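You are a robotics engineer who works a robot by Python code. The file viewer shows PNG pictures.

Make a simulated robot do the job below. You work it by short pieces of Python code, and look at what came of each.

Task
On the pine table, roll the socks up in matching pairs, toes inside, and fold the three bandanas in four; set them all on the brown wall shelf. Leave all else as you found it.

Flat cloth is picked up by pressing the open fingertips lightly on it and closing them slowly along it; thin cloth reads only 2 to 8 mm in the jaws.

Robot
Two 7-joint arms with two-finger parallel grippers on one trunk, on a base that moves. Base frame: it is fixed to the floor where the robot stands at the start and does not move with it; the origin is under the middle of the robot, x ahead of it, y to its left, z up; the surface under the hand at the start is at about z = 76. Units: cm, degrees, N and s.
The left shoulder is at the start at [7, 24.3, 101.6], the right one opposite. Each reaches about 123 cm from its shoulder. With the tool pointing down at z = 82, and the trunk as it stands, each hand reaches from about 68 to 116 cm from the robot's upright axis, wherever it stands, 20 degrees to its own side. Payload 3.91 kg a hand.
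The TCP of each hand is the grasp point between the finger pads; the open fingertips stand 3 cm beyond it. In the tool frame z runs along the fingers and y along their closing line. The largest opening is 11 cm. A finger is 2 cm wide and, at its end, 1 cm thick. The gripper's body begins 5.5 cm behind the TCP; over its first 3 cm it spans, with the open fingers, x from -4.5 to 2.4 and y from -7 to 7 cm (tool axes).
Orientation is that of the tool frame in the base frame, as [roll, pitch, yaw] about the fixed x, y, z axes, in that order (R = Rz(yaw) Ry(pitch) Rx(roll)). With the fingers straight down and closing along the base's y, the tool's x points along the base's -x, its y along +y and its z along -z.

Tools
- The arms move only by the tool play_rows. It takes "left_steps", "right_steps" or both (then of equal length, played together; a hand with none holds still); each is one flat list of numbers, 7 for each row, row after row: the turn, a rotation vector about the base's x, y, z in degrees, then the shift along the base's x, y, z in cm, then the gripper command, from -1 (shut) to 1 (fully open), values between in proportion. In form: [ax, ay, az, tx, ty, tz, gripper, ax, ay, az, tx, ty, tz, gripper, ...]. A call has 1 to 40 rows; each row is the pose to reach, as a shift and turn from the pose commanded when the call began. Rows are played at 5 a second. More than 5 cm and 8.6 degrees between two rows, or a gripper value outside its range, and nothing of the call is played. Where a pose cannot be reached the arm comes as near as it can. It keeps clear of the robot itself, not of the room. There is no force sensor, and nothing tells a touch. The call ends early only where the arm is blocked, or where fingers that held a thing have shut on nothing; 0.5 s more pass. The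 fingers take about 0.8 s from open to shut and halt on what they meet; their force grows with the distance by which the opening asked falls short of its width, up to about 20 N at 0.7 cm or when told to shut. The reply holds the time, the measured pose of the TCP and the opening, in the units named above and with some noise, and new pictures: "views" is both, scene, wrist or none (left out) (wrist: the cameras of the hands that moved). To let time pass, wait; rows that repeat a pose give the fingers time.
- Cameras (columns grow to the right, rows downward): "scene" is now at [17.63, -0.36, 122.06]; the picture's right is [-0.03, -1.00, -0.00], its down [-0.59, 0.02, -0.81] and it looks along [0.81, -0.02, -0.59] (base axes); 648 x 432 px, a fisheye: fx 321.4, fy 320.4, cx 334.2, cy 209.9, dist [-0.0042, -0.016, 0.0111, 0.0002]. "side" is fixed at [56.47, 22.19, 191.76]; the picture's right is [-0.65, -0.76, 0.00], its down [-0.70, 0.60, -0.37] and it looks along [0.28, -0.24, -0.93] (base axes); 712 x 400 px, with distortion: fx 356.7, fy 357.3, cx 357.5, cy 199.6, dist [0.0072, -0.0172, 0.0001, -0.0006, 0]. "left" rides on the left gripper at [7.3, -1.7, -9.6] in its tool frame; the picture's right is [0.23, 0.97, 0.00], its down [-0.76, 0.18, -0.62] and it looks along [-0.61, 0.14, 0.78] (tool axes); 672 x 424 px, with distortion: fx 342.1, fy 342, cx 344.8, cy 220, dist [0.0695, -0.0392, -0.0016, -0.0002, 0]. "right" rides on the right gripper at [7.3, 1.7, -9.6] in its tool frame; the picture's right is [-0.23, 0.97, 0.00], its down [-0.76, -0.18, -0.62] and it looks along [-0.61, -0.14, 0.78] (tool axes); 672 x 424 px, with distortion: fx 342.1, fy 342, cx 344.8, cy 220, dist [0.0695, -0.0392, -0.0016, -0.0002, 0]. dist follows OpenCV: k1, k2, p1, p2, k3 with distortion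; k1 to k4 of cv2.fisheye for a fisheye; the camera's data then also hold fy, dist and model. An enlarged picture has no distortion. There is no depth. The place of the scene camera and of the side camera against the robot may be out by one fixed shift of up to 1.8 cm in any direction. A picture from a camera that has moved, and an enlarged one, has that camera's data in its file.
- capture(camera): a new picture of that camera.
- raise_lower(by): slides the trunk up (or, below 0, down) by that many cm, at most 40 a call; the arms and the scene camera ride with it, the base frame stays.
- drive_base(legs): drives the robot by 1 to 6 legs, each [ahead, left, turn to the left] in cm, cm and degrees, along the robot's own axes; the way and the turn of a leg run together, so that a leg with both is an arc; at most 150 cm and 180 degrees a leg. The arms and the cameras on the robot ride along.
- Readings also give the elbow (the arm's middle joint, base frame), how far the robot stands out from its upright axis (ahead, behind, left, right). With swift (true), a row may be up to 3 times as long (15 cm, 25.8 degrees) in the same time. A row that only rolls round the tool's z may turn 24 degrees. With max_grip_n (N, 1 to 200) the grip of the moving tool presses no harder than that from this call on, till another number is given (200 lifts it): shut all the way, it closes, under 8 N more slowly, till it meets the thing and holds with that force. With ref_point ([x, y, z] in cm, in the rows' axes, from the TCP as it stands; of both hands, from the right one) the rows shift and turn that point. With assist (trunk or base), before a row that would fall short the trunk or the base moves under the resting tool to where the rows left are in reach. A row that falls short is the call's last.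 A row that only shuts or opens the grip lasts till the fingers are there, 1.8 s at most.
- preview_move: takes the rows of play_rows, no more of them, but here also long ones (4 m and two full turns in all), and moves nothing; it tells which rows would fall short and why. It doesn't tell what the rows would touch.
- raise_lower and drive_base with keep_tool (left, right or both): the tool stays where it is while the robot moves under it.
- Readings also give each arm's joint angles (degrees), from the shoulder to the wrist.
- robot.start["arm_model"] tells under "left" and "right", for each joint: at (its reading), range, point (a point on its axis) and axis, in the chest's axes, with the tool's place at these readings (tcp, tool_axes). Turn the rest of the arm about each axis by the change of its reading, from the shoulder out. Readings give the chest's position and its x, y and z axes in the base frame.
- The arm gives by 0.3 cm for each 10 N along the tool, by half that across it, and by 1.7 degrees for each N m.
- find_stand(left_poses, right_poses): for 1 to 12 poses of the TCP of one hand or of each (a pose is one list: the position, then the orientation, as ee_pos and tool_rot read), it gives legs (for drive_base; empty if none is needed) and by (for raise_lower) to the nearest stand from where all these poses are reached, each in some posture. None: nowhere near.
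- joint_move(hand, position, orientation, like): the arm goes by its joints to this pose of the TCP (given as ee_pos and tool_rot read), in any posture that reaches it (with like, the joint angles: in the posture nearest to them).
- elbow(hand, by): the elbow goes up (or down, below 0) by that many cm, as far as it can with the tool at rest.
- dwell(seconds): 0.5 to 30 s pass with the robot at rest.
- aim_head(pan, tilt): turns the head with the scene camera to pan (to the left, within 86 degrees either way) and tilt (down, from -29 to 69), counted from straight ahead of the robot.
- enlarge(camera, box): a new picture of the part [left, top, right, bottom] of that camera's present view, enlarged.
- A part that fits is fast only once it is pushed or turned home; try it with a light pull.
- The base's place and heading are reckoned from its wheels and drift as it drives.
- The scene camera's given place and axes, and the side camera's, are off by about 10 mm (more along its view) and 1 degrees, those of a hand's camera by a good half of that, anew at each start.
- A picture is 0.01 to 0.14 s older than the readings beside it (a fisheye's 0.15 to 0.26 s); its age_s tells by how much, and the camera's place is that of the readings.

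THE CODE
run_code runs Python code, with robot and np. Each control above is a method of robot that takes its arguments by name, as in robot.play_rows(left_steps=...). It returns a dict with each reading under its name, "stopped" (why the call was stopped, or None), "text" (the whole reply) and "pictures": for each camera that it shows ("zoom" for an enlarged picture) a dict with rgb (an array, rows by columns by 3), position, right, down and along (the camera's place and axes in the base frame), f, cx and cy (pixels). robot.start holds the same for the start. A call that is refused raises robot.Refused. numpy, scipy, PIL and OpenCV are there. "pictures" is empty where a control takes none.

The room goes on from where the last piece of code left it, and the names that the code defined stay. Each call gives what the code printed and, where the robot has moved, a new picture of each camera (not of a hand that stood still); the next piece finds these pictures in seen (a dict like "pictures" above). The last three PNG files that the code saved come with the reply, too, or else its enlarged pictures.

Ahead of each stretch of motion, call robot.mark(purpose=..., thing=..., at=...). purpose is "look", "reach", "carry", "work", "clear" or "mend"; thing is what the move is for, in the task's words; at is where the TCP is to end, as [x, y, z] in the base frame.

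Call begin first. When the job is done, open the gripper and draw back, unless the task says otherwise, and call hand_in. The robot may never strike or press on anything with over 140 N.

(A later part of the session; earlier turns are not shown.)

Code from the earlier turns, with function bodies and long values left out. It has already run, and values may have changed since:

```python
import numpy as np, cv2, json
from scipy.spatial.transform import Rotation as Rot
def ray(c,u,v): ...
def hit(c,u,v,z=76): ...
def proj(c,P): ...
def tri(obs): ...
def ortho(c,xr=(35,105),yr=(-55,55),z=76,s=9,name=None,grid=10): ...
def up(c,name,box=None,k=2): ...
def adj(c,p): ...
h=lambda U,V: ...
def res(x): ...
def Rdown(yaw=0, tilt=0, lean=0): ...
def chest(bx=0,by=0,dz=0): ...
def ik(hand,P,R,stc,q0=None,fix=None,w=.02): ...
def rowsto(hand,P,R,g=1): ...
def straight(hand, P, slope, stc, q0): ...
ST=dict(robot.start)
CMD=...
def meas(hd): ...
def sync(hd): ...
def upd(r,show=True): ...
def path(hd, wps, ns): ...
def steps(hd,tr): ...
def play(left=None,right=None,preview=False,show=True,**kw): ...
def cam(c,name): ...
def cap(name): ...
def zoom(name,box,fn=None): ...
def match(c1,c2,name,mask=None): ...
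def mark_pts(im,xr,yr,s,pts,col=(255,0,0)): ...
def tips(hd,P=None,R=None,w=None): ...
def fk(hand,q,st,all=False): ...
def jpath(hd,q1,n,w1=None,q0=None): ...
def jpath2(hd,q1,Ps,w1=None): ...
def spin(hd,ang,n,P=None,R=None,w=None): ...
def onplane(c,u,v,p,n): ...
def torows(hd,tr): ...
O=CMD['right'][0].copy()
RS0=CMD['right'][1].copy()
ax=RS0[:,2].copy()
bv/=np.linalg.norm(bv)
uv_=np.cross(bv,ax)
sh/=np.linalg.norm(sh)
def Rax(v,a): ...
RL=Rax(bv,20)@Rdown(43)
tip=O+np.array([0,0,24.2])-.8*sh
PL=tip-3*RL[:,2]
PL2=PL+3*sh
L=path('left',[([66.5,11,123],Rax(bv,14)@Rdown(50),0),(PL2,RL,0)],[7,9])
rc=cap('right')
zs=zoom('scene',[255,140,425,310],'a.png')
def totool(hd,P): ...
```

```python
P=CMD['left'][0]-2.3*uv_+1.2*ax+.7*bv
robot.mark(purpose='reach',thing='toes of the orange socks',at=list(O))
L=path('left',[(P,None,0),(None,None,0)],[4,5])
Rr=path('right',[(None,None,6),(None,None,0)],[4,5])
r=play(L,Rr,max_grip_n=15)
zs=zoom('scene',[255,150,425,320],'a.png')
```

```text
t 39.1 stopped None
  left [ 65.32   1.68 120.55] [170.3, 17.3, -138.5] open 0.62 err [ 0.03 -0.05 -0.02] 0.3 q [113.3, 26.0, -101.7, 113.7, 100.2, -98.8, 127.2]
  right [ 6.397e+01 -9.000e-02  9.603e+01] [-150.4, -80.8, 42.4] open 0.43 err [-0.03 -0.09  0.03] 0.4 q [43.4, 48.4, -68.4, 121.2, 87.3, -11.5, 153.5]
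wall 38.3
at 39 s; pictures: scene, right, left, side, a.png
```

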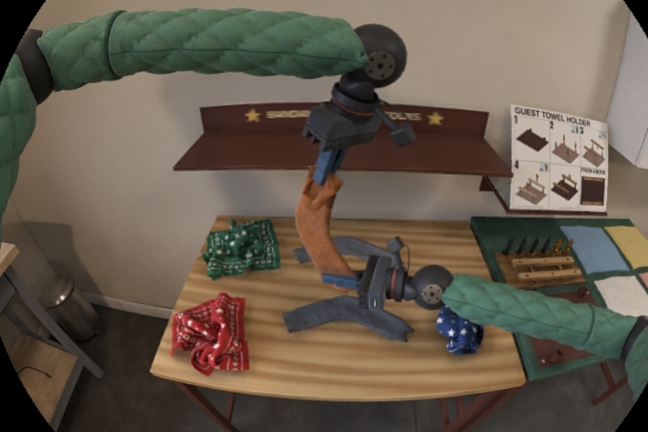

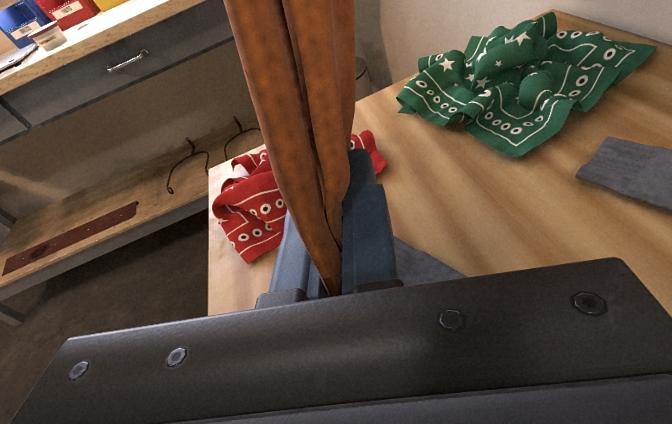

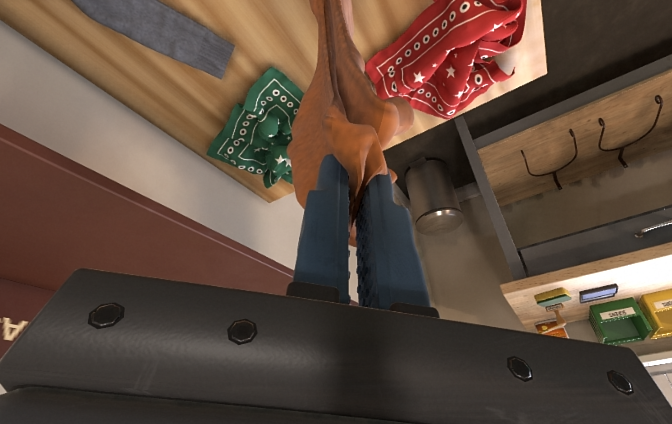

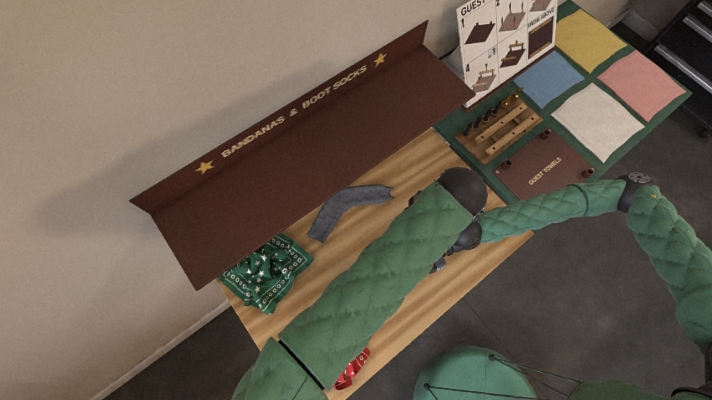

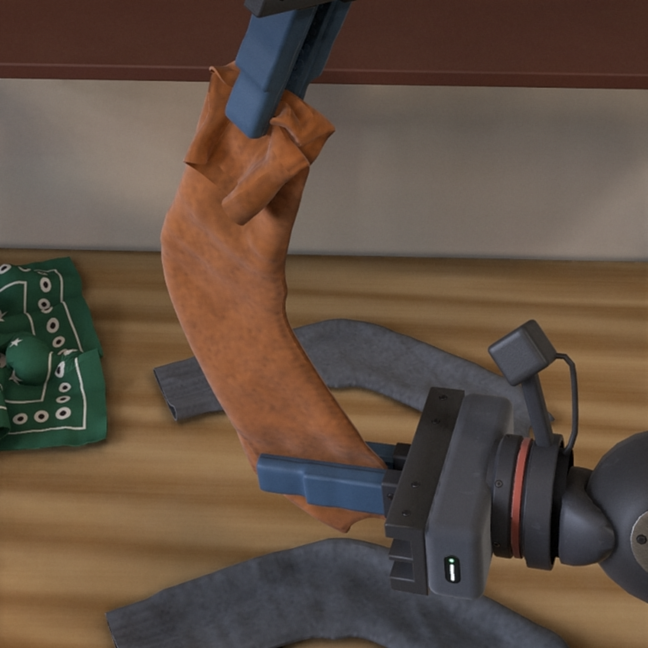

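```python
print(CMD['left'][0], CMD['right'][0])
def lefttip(): return CMD['left'][0]+3*CMD['left'][1][:,2]
print('tip rel',[(lefttip()-O)@v for v in(ax,bv,uv_)])
RLw=np.stack([-ax,-bv,-uv_],1);print(np.linalg.det(RLw),np.degrees(Rot.from_matrix(RLw@Rdown(72).T).magnitude()))
def lpose(a,b,u,R=None):
    R=RLw if R is None else R
    return O+a*ax+b*bv+u*uv_-3*R[:,2]
L=path('left',[(lpose(-1.5,-.5,24.5),RLw,0),(lpose(-2,-1.2,23.0),RLw,0)],[7,5])
Rr=[tuple(CMD['right'])]*7+spin('right',-90,5)
play(L,Rr,preview=True)
```

```text
[ 65.29417201   1.72787414 120.57445358] [ 6.40000000e+01 -2.72282197e-14  9.60000000e+01]
tip rel [np.float64(0.010600707997856272), np.float64(0.6999999999999853), np.float64(21.97066808565817)]
1.000000000000001 8.000475344890248
{'left': [0.6, 5.7], 'right': [0.0, 18.0]} every row is in reach
at 39 s; pictures: scene, side
```

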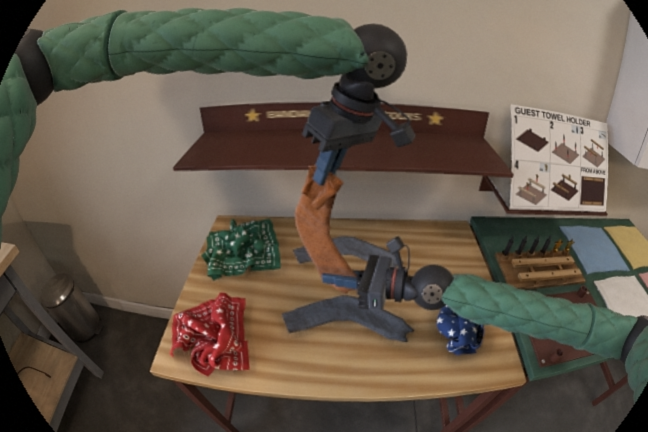

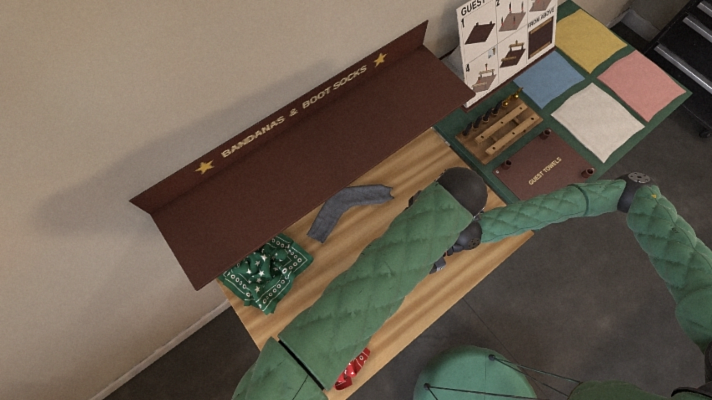

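```python
robot.mark(purpose='work',thing='orange socks',at=list(O))
r=play(L,Rr)
TH=90
zs=zoom('scene',[255,150,425,320],'a.png')
```

```text
t 42.1 stopped None
  left [ 63.32   1.93 121.9 ] [-179.8, -7.8, -107.8] open 0.62 err [-0.04  0.   -0.13] 0.3 q [108.9, 36.0, -94.7, 116.7, 109.6, -81.9, 151.8]
  right [ 6.393e+01 -7.000e-02  9.606e+01] [97.8, -4.2, 161.6] open 0.45 err [-0.07 -0.07  0.06] 0.2 q [44.2, 48.7, -69.5, 121.3, 87.8, -10.5, 63.1]
wall 39.9
at 42 s; pictures: scene, right, left, side, a.png
```

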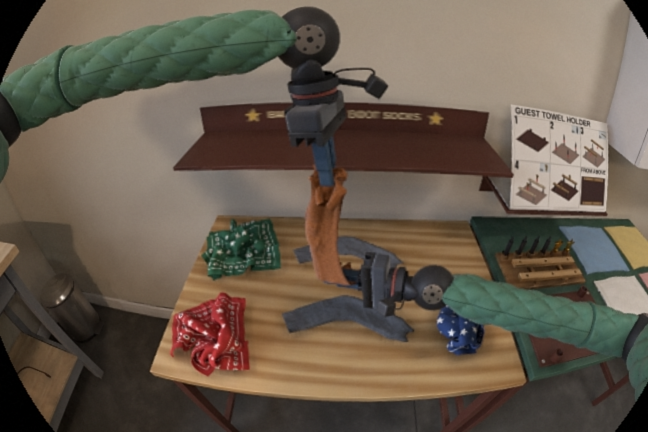

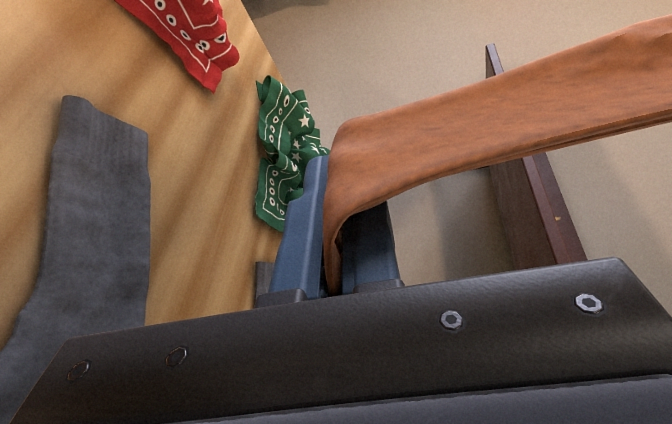

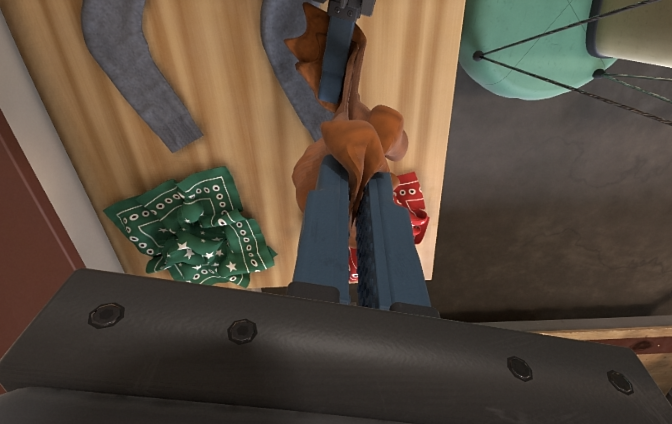

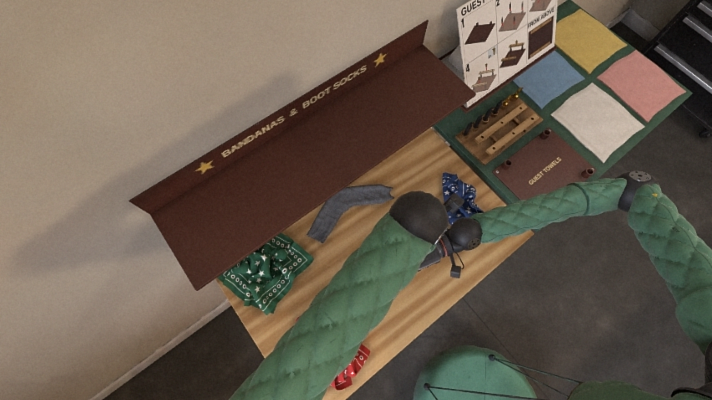

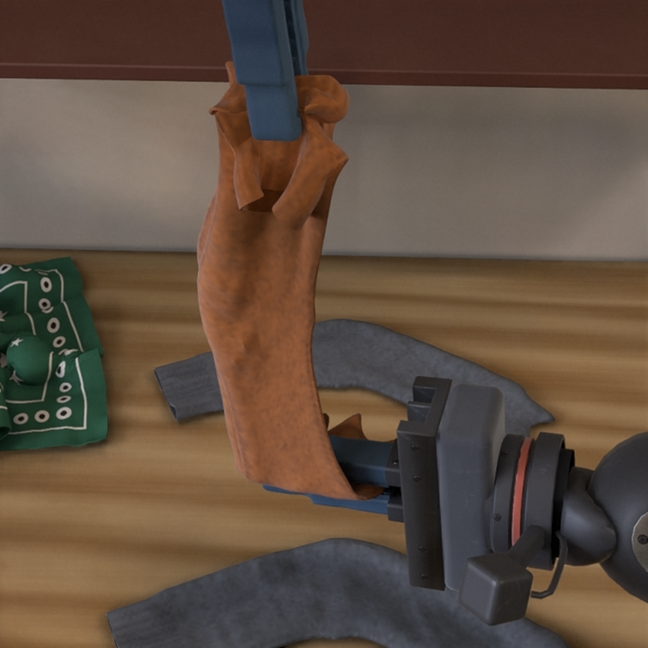

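```python
RLs=Rax(bv,12)@RLw
L=path('left',[(lpose(-5.5,-1.8,21.0,RLs),RLs,0),(lpose(-5.5,-2,16.6,RLs),RLs,0)],[4,7])
Rr=spin('right',-180,11)
play(L,Rr,preview=True)
r=play(L,Rr)
TH+=180
zs=zoom('scene',[265,170,415,320],'a.png')
```

```text
{'left': [1.5, 3.0], 'right': [0.0, 16.4]} every row is in reach
t 45.4 stopped None
  left [ 61.11  -2.59 116.05] [179.9, 3.9, -108.1] open 0.62 err [ 0.04 -0.02 -0.15] 0.2 q [109.6, 27.1, -100.6, 117.9, 103.1, -84.4, 160.1]
  right [63.95 -0.16 96.11] [-98.1, 4.5, -18.3] open 0.44 err [-0.05 -0.16  0.11] 0.4 q [42.7, 48.3, -67.5, 121.3, 87.5, -12.2, -116.8]
wall 51.2
at 45 s; pictures: scene, right, left, side, a.png
```

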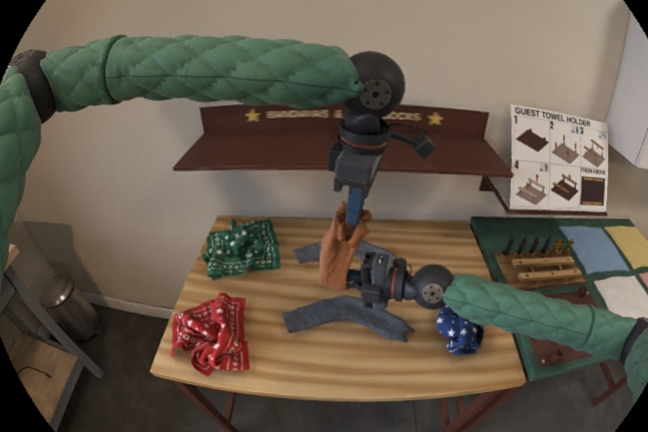

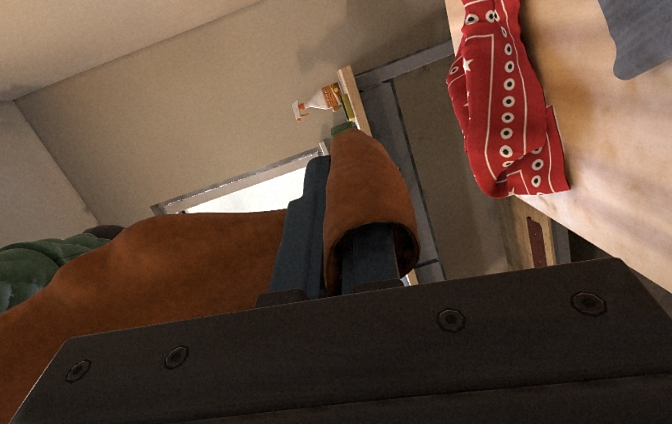

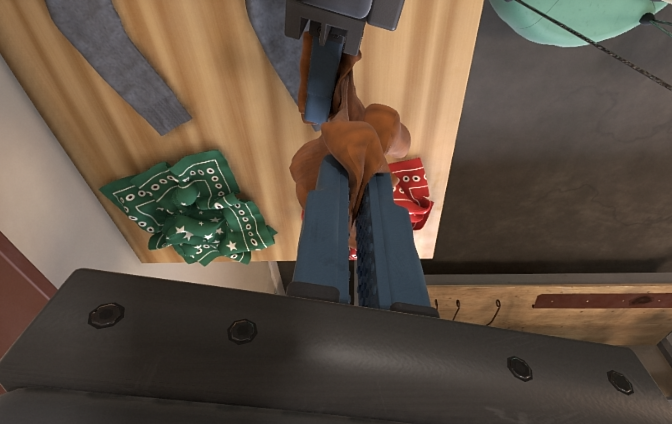

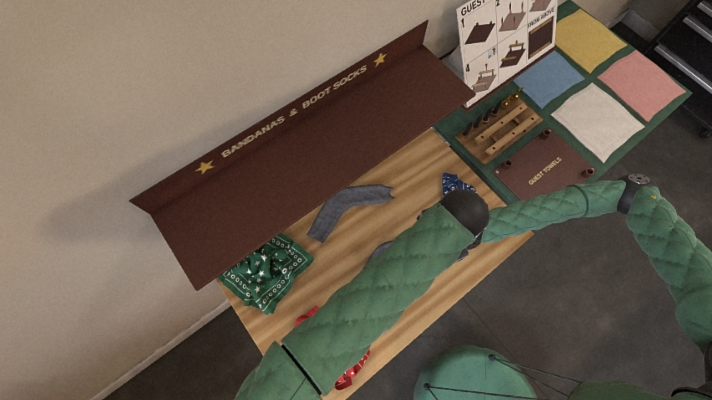

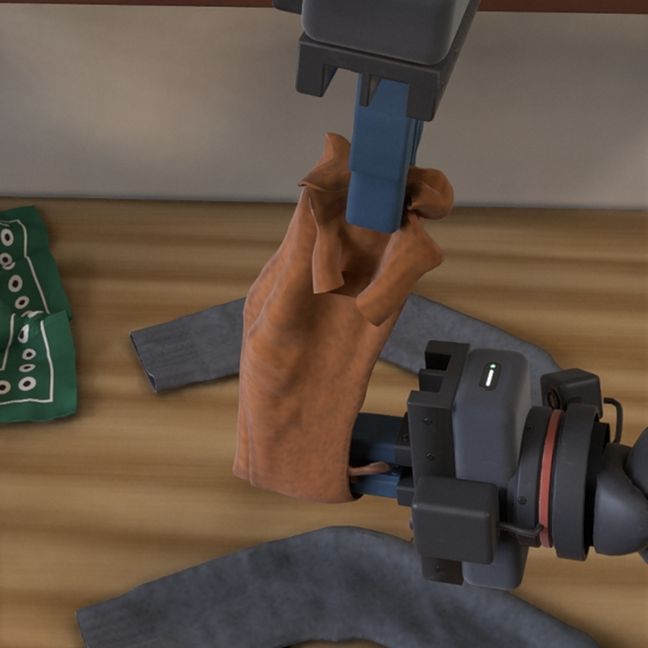

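```python
RLs=Rax(bv,4)@RLw
L=path('left',[(lpose(-1.8,-2.3,9.9,RLs),RLs,0)],[12])
Rr=spin('right',-180,12)
play(L,Rr,preview=True)
r=play(L,Rr)
TH+=180
zs=zoom('scene',[280,200,400,320],'a.png')
print(r['text'])
```

```text
{'left': [0.9, 0.7], 'right': [0.0, 15.0]} every row is in reach
t 49.2 stopped None
  left [ 61.73   0.47 108.91] [-179.7, -3.6, -108.2] open 0.62 err [-0.02 -0.05 -0.14] 0.6 q [103.4, 32.9, -102.6, 120.2, 97.8, -76.4, 157.2]
  right [63.98 -0.   96.12] [98.1, -4.3, 161.4] open 0.42 err [-0.02  0.    0.12] 0.2 q [60.1, 50.6, -88.1, 121.4, -30.0, -0.5, -173.5]
wall 55.9
time_s: 49.2
left_ee_pos: [61.73, 0.47, 108.91]
left_tool_rot: [-179.7, -3.6, -108.2]
left_opening: 0.62
left_joint angles: [103.4, 32.9, -102.6, 120.2, 97.8, -76.4, 157.2]
left_elbow: [53.3, 50.6, 136.8]
right_ee_pos: [63.98, -0.0, 96.12]
right_tool_rot: [98.1, -4.3, 161.4]
right_opening: 0.42
right_joint angles: [60.1, 50.6, -88.1, 121.4, -30.0, -0.5, -173.5]
right_elbow: [39.3, -63.7, 108.1]
left joints allow a turn about the tool's z of: [330.0, -40.0]
right joints allow a turn about the tool's z of: [360.0, -130.0]
trunk travel left (down, up): [-71.1, 22.9]
robot x, y, heading: [-0.04, -0.02, -0.0]
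stands out: [68.0, 27.0, 59.0, 72.0]
chest position: [1.17, -0.13, 126.46]
chest axes: [[1.0, 0.0, -0.0092], [0.0001, 1.0, 0.001], [0.0092, -0.001, 1.0]]
head pan, tilt: [-1.5, 35.7]
at 50 s; pictures: scene, right, left, side, a.png
```

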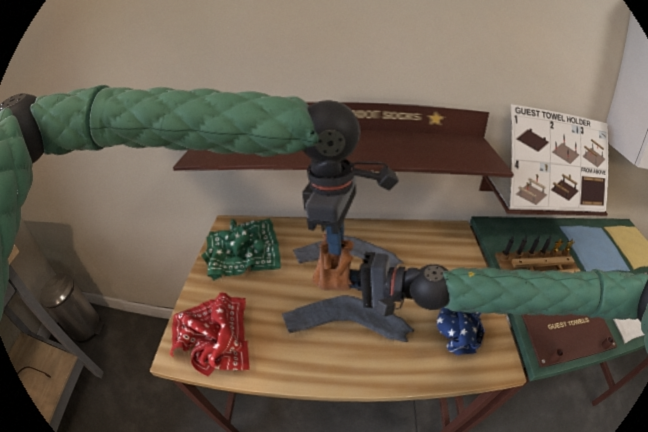

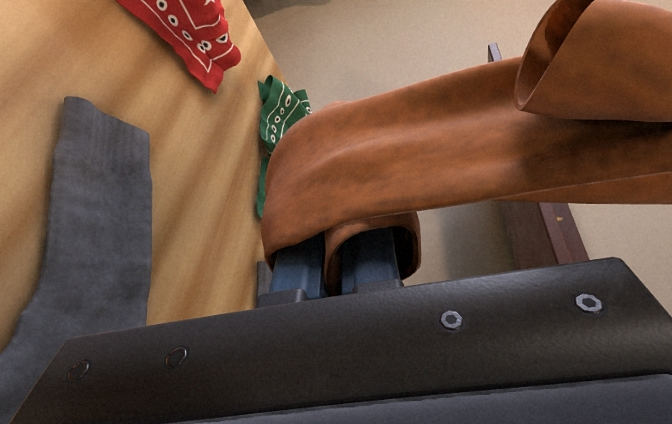

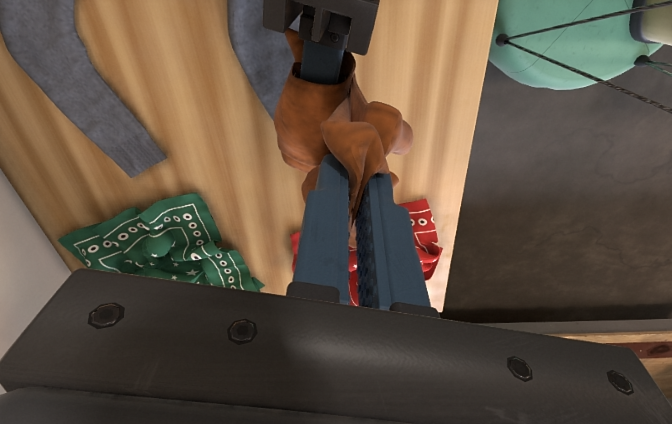

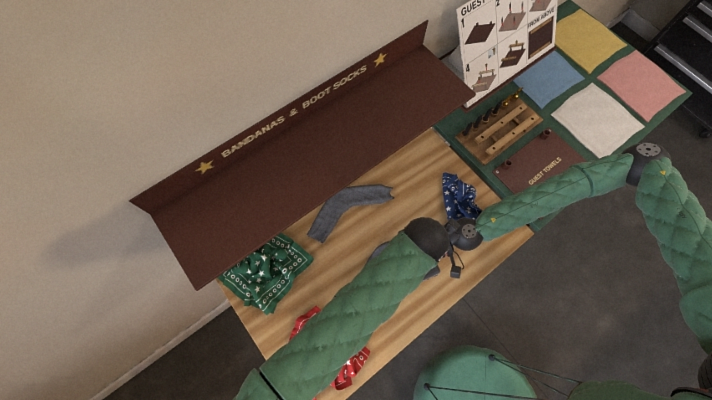

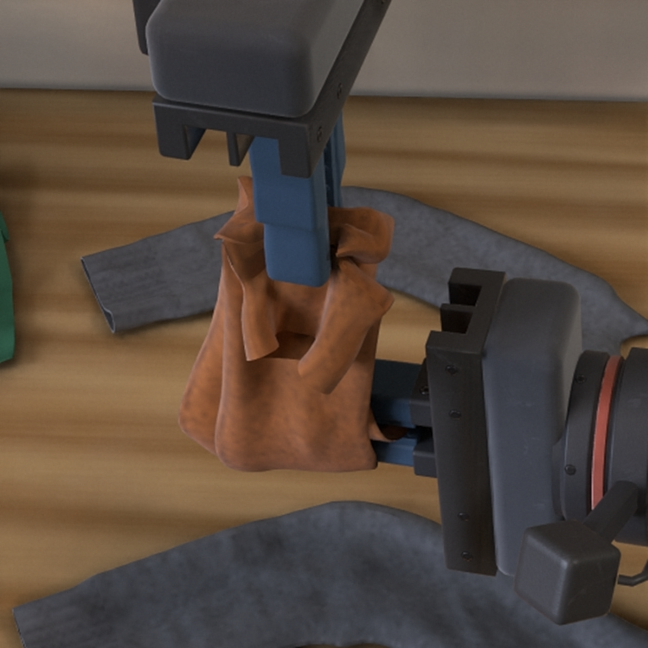

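```python
wps=[(lpose(-1.0,1.5,9.3),RLw,0),(lpose(0,4.6,6.3),RLw,0),(lpose(.5,5.9,1.8),RLw,0)]
L=path('left',wps,[3,3,4])
play(L,preview=True)
r=play(L)
zs=zoom('scene',[280,200,400,320],'a.png')
```

```text
{'left': [1.6, 1.3]} every row is in reach
t 54.4 stopped None
  left [ 69.79  -0.75 100.75] [179.4, -7.9, -107.9] open 0.7 err [-0.18 -0.04  0.07] 0.6 q [96.0, 30.6, -104.1, 108.6, 95.7, -71.3, 148.1]
  right [ 6.418e+01 -9.000e-02  9.591e+01] [98.2, -4.7, 161.3] open 0.42 err [ 0.18 -0.09 -0.09] 0.6 q [59.8, 50.6, -87.9, 121.2, -29.9, -0.3, -173.4]
wall 43.9
at 55 s; pictures: scene, left, side, a.png
```

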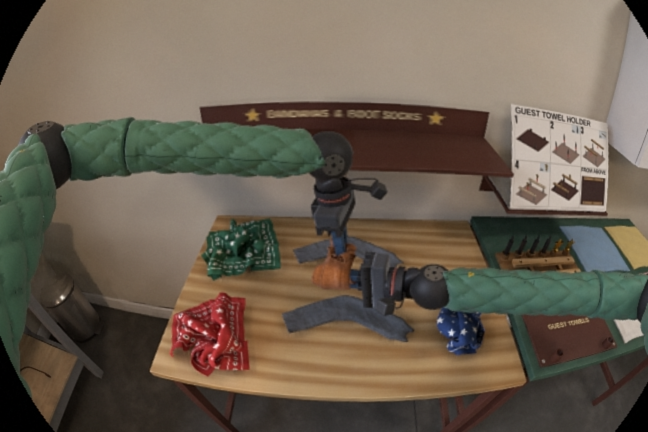

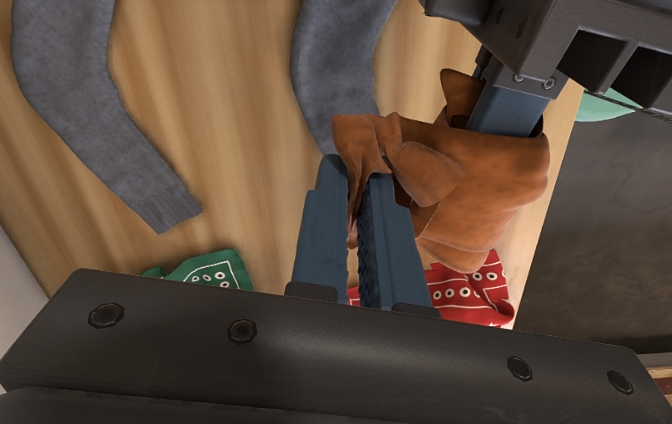

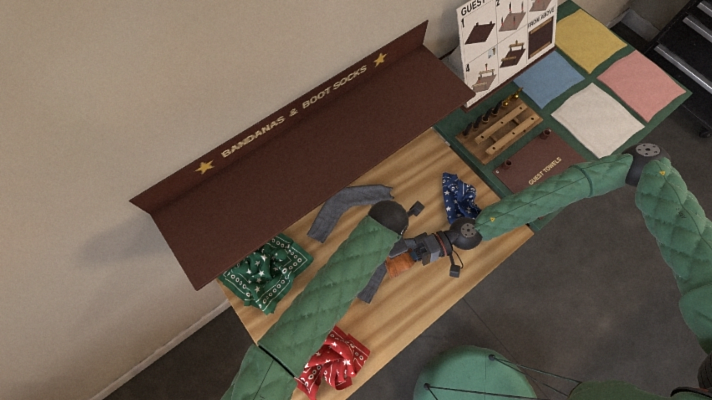

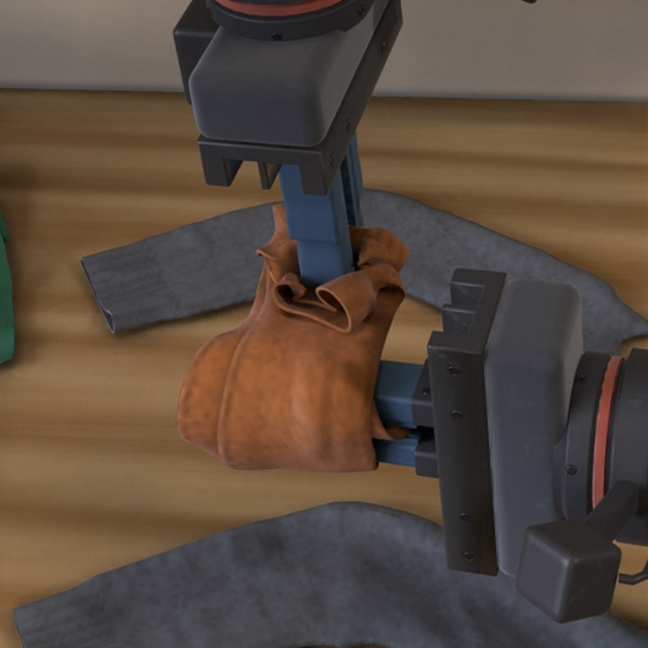

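```python
L=path('left',[(lpose(.7,4.8,3.0),RLw,0),(lpose(.7,4.0,3.4),RLw,8.5)],[3,6])
r=play(L)
zs=zoom('scene',[280,200,400,320],'a.png')
zl=zoom('left',[250,20,650,320],'b.png')
```

```text
t 59.5 stopped None
  left [ 68.3    0.23 102.21] [179.9, -7.9, -107.7] open 8.54 err [ 0.01 -0.05 -0.03] 0.2 q [96.8, 32.3, -103.5, 111.4, 95.5, -71.8, 149.7]
  right [63.9   0.   96.06] [98.0, -4.4, 161.4] open 0.42 err [-0.1   0.    0.06] 0.3 q [59.8, 50.6, -87.9, 121.5, -30.1, -0.6, -173.6]
wall 80.3
at 60 s; pictures: scene, left, side, a.png, b.png
```

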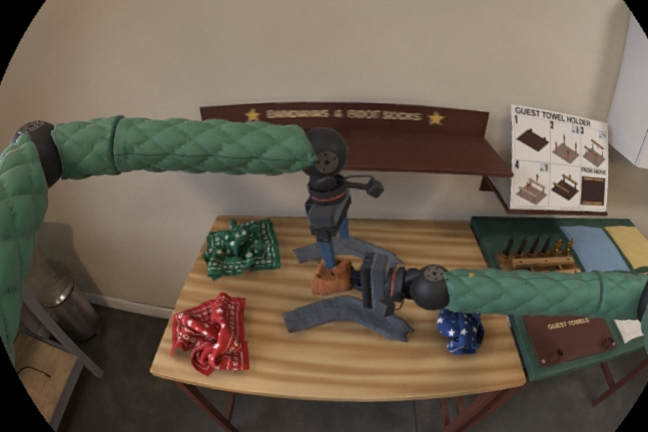

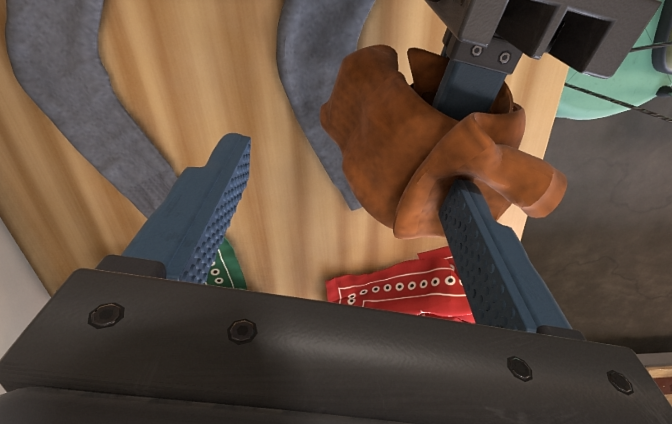

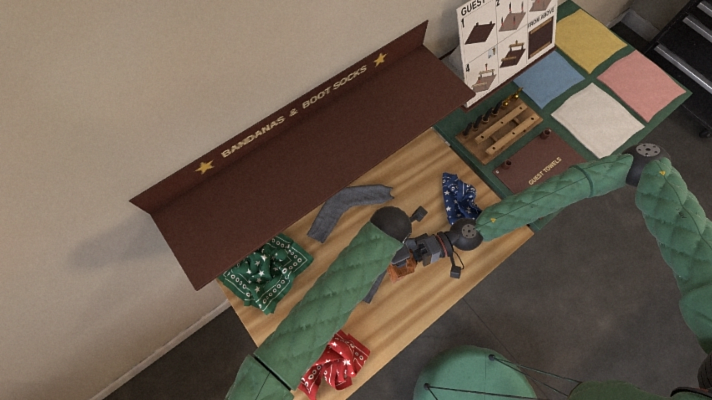

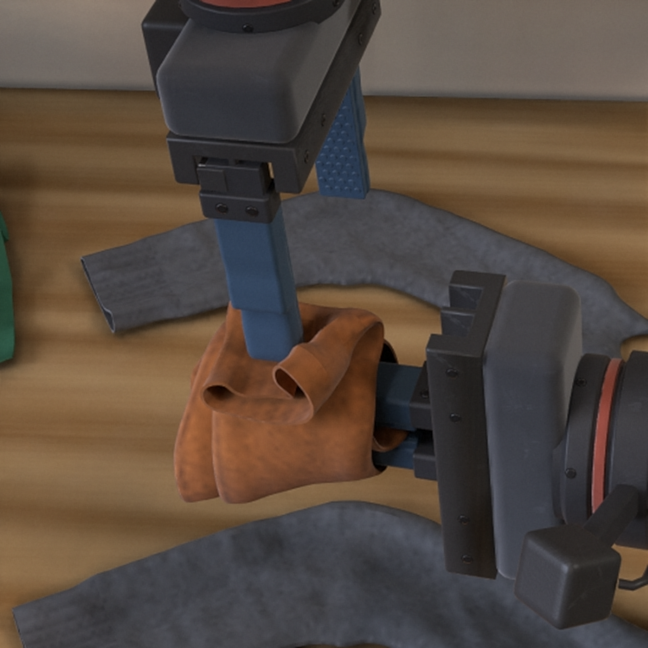

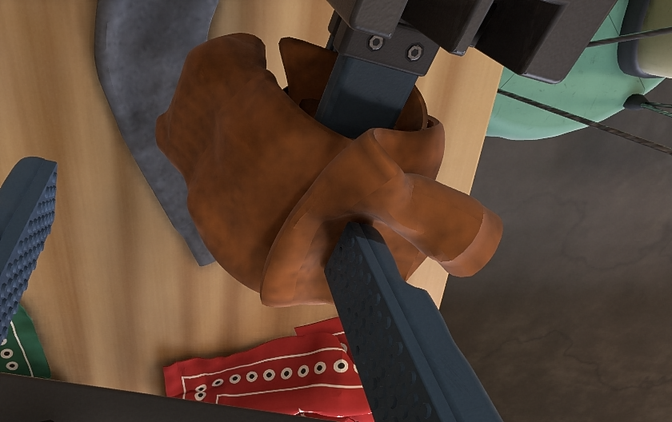

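```python
def rel(P): return np.array([(np.array(P)-O)@v for v in(ax,bv,uv_)]).round(1)
rc=cap('right');up(rc,'c.png',k=1.5)
P,e=tri([(zs,289,382),(zl,482,252)]);print('curl',rel(P),e)
P,e=tri([(zs,378,318),(zl,372,131)]);print('fold corner',rel(P),e)
for nm,uv in dict(end=(265,418),lcurl=(218,393),botB=(225,502),botA=(182,500)).items():
    print(nm,[rel(onplane(zs,*uv,O+k*bv,bv)).tolist() for k in(-4.5,-3,-1.5,0)])
print(rel(onplane(zs,272,358,O-1.2*bv,bv)))
```

```text
curl [-0.9 -3.4  4.8] [0.2, 0.2]
fold corner [-3.1  0.8  4.1] [0.1, 0.1]
end [[-0.4, -4.5, 3.8], [0.3, -3.0, 2.1], [1.1, -1.5, 0.4], [1.8, -0.0, -1.4]]
lcurl [[1.2, -4.5, 4.8], [2.0, -3.0, 3.1], [2.8, -1.5, 1.4], [3.7, -0.0, -0.3]]
botB [[1.9, -4.5, -1.1], [2.8, -3.0, -3.1], [3.6, -1.5, -5.0], [4.5, -0.0, -7.0]]
botA [[3.7, -4.5, -1.4], [4.7, -3.0, -3.4], [5.6, -1.5, -5.3], [6.5, 0.0, -7.3]]
[ 0.4 -1.2  3.4]
at 60 s; pictures: c.png
```

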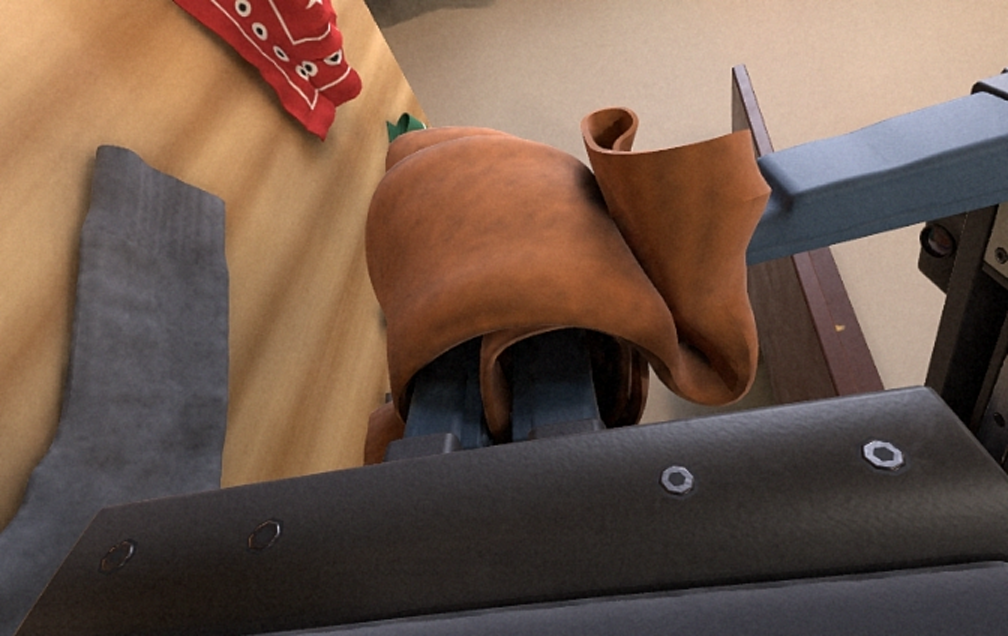

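```python
Rl=lambda ph:Rax(ax,ph)@RLw
wps=[(lpose(.5,3.2,6.8,Rl(-8)),Rl(-8),7),(lpose(.3,-2,8.3,Rl(-30)),Rl(-30),5),(lpose(.2,-5.1,6.3,Rl(-45)),Rl(-45),4.4),(lpose(.2,-2.0,3.2,Rl(-45)),Rl(-45),4.4)]
L=path('left',wps,[3,4,3,4])
play(L,preview=True)
robot.mark(purpose='reach',thing='cuff of the orange socks',at=list(wps[-1][0]))
r=play(L)
rc=cap('right');up(rc,'c.png',k=1.5)
zl=zoom('left',[170,20,570,320],'b.png')
```

```text
{'left': [1.9, 5.5]} every row is in reach
t 63.1 stopped None
  left [ 60.33   2.23 101.18] [-135.0, -8.0, -108.0] open 4.28 err [-0.04  0.07 -0.06] 0.1 q [59.0, 41.3, -74.4, 137.5, 28.9, -81.9, 164.3]
  right [6.388e+01 5.000e-02 9.606e+01] [98.1, -4.4, 161.4] open 0.42 err [-0.12  0.05  0.06] 0.3 q [59.7, 50.6, -87.9, 121.4, -30.0, -0.4, -173.6]
wall 36.9
at 63 s; pictures: scene, left, side, c.png, b.png
```

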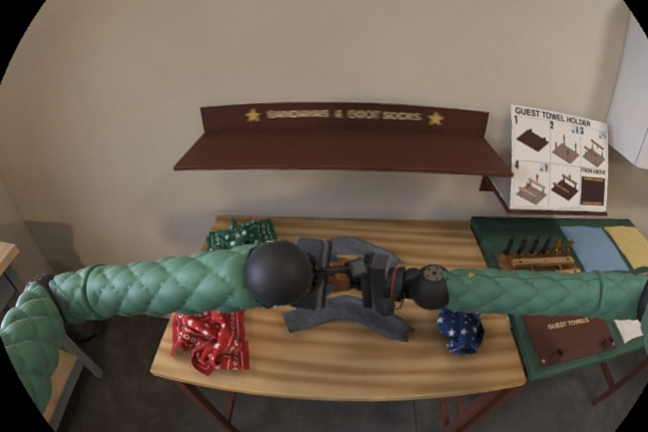

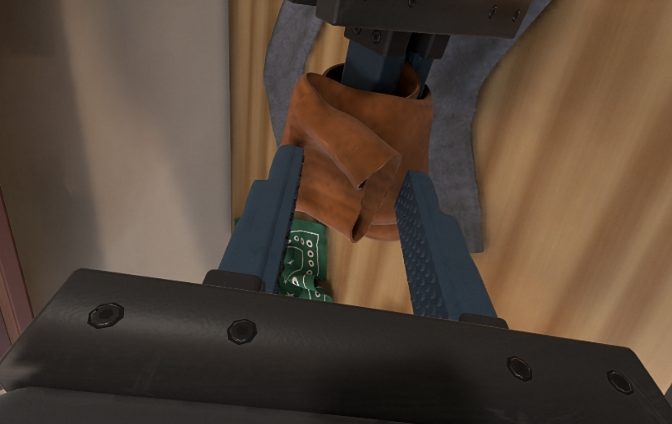

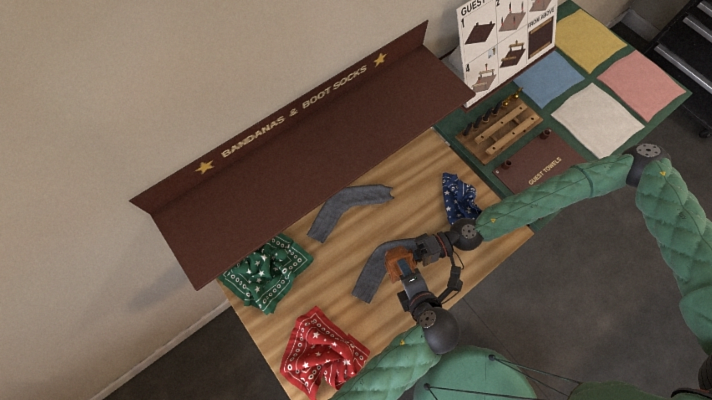

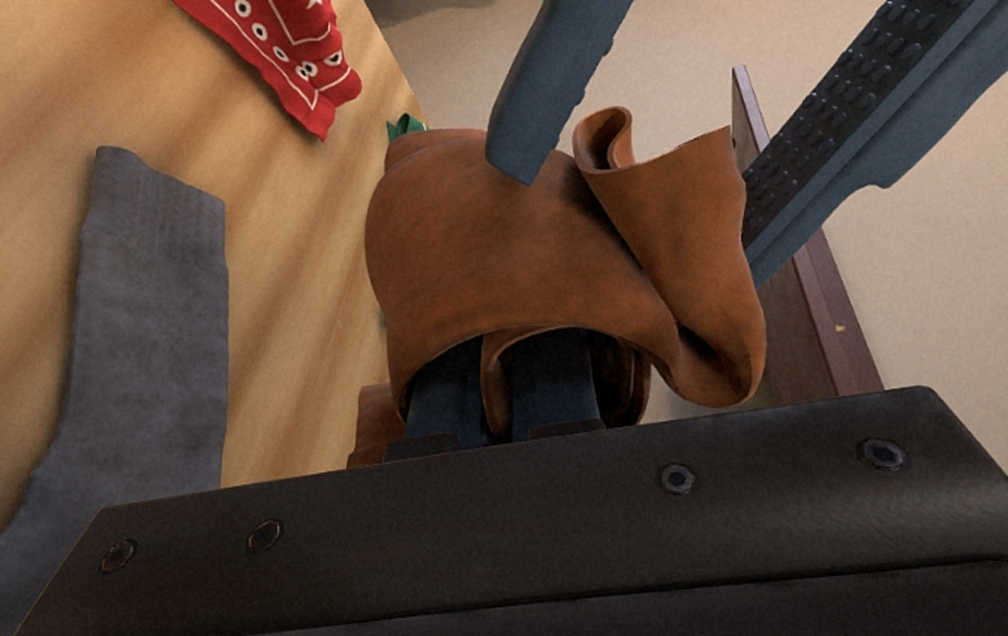

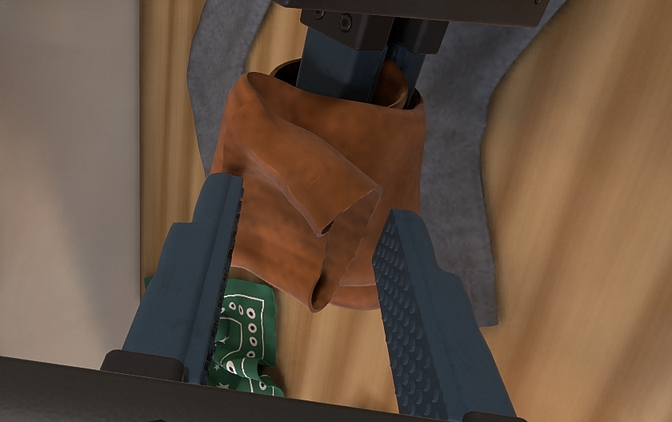

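```python
robot.mark(purpose='work',thing='cuff of the orange socks',at=list(lpose(.6,6.3,.8,Rl(15))))
wps=[(lpose(.6,-1.5,3.0,Rl(-45)),Rl(-45),0),(None,None,0)]
r=play(path('left',wps,[5,1]),max_grip_n=8)
if ST['left_opening']>.1:
    wps=[(lpose(.6,.5,6.5,Rl(-25)),Rl(-25),0),(lpose(.6,4.6,5.2,Rl(-5)),Rl(-5),0),(lpose(.6,6.3,.8,Rl(15)),Rl(15),0)]
    L=path('left',wps,[4,4,4]);play(L,preview=True);r=play(L)
rc=cap('right');up(rc,'c.png',k=1.5)
zs=zoom('scene',[280,200,400,320],'a.png')
```

```text
t 66.6 stopped None
  left [ 60.91   2.41 100.95] [-134.6, -7.7, -107.7] open 0.49 err [-0.05  0.05 -0.04] 0.6 q [50.7, 39.2, -65.9, 136.9, 26.9, -84.6, 157.8]
  right [6.388e+01 4.000e-02 9.604e+01] [98.1, -4.3, 161.4] open 0.42 err [-0.12  0.04  0.04] 0.2 q [59.7, 50.6, -87.8, 121.3, -30.1, -0.4, -173.6]
wall 46.2
{'left': [1.7, 5.0]} every row is in reach
t 69.6 stopped None
  left [71.   -1.13 99.52] [164.7, -8.0, -108.1] open 0.4 err [-0.07 -0.01 -0.06] 0.4 q [71.9, 26.4, -75.5, 99.3, 91.7, -101.3, 143.4]
  right [ 6.399e+01 -4.000e-02  9.603e+01] [98.0, -4.5, 161.4] open 0.42 err [-0.01 -0.04  0.03] 0.4 q [59.7, 50.6, -87.9, 121.4, -30.0, -0.5, -173.6]
wall 43.8
at 70 s; pictures: scene, left, side, c.png, a.png
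```

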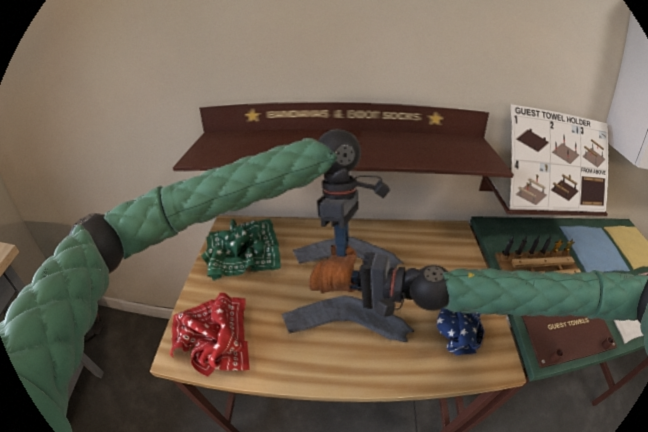

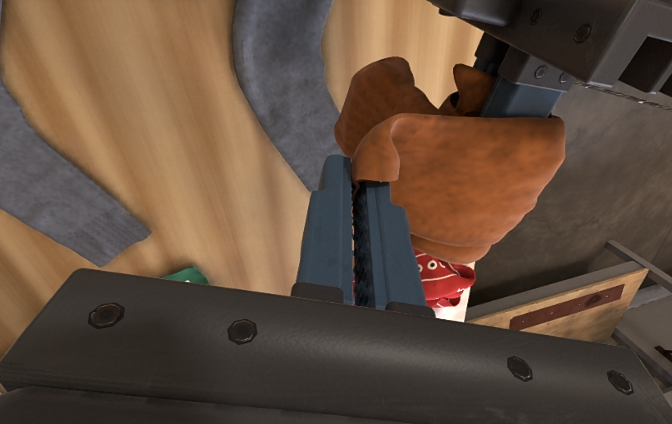

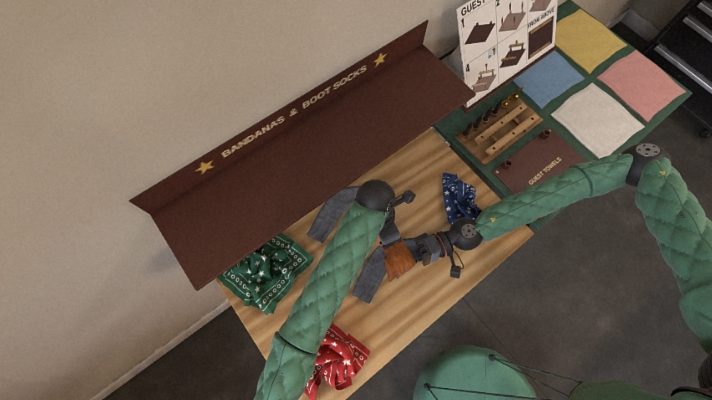

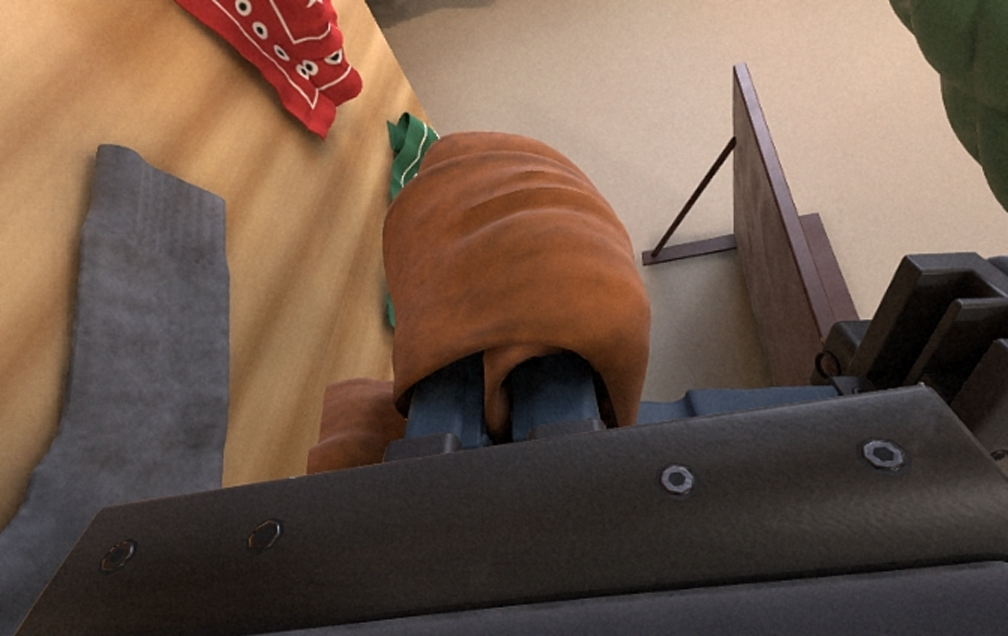

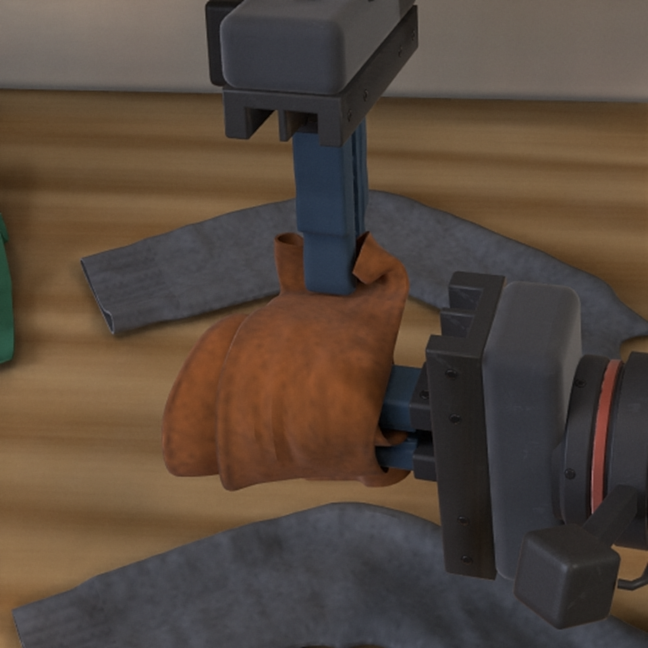

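```python
Rg=Rax(bv,-12)@RLw
robot.mark(purpose='reach',thing='rolled orange socks',at=list(lpose(2.2,.3,-2.3,Rg)))
wps=[(lpose(2.0,5.6,-.3,Rl(15)),Rl(15),0),(lpose(2.0,6.6,.3,Rl(12)),Rl(12),2.6),(lpose(2.0,5.5,5,Rl(5)),Rl(5),4.5),(lpose(1.3,.5,5.2,Rg),Rg,8.5)]
L=path('left',wps,[3,3,3,5]);play(L,preview=True);r=play(L)
rc=cap('right');up(rc,'c.png',k=1.5)
zs=zoom('scene',[280,200,400,320],'a.png')
zl=zoom('left',[170,0,570,300],'b.png')
```

```text
{'left': [2.3, 2.6]} every row is in reach
t 73.9 stopped None
  left [ 65.37   2.76 103.73] [-179.9, -19.9, -107.8] open 8.52 err [-0.04  0.02 -0.06] 0.2 q [67.7, 37.7, -68.2, 116.3, 87.8, -87.5, 146.9]
  right [6.391e+01 3.000e-02 9.606e+01] [98.1, -4.4, 161.4] open 0.42 err [-0.09  0.03  0.06] 0.3 q [59.9, 50.6, -88.0, 121.5, -30.0, -0.5, -173.6]
wall 44.3
at 74 s; pictures: scene, left, side, c.png, a.png, b.png
```

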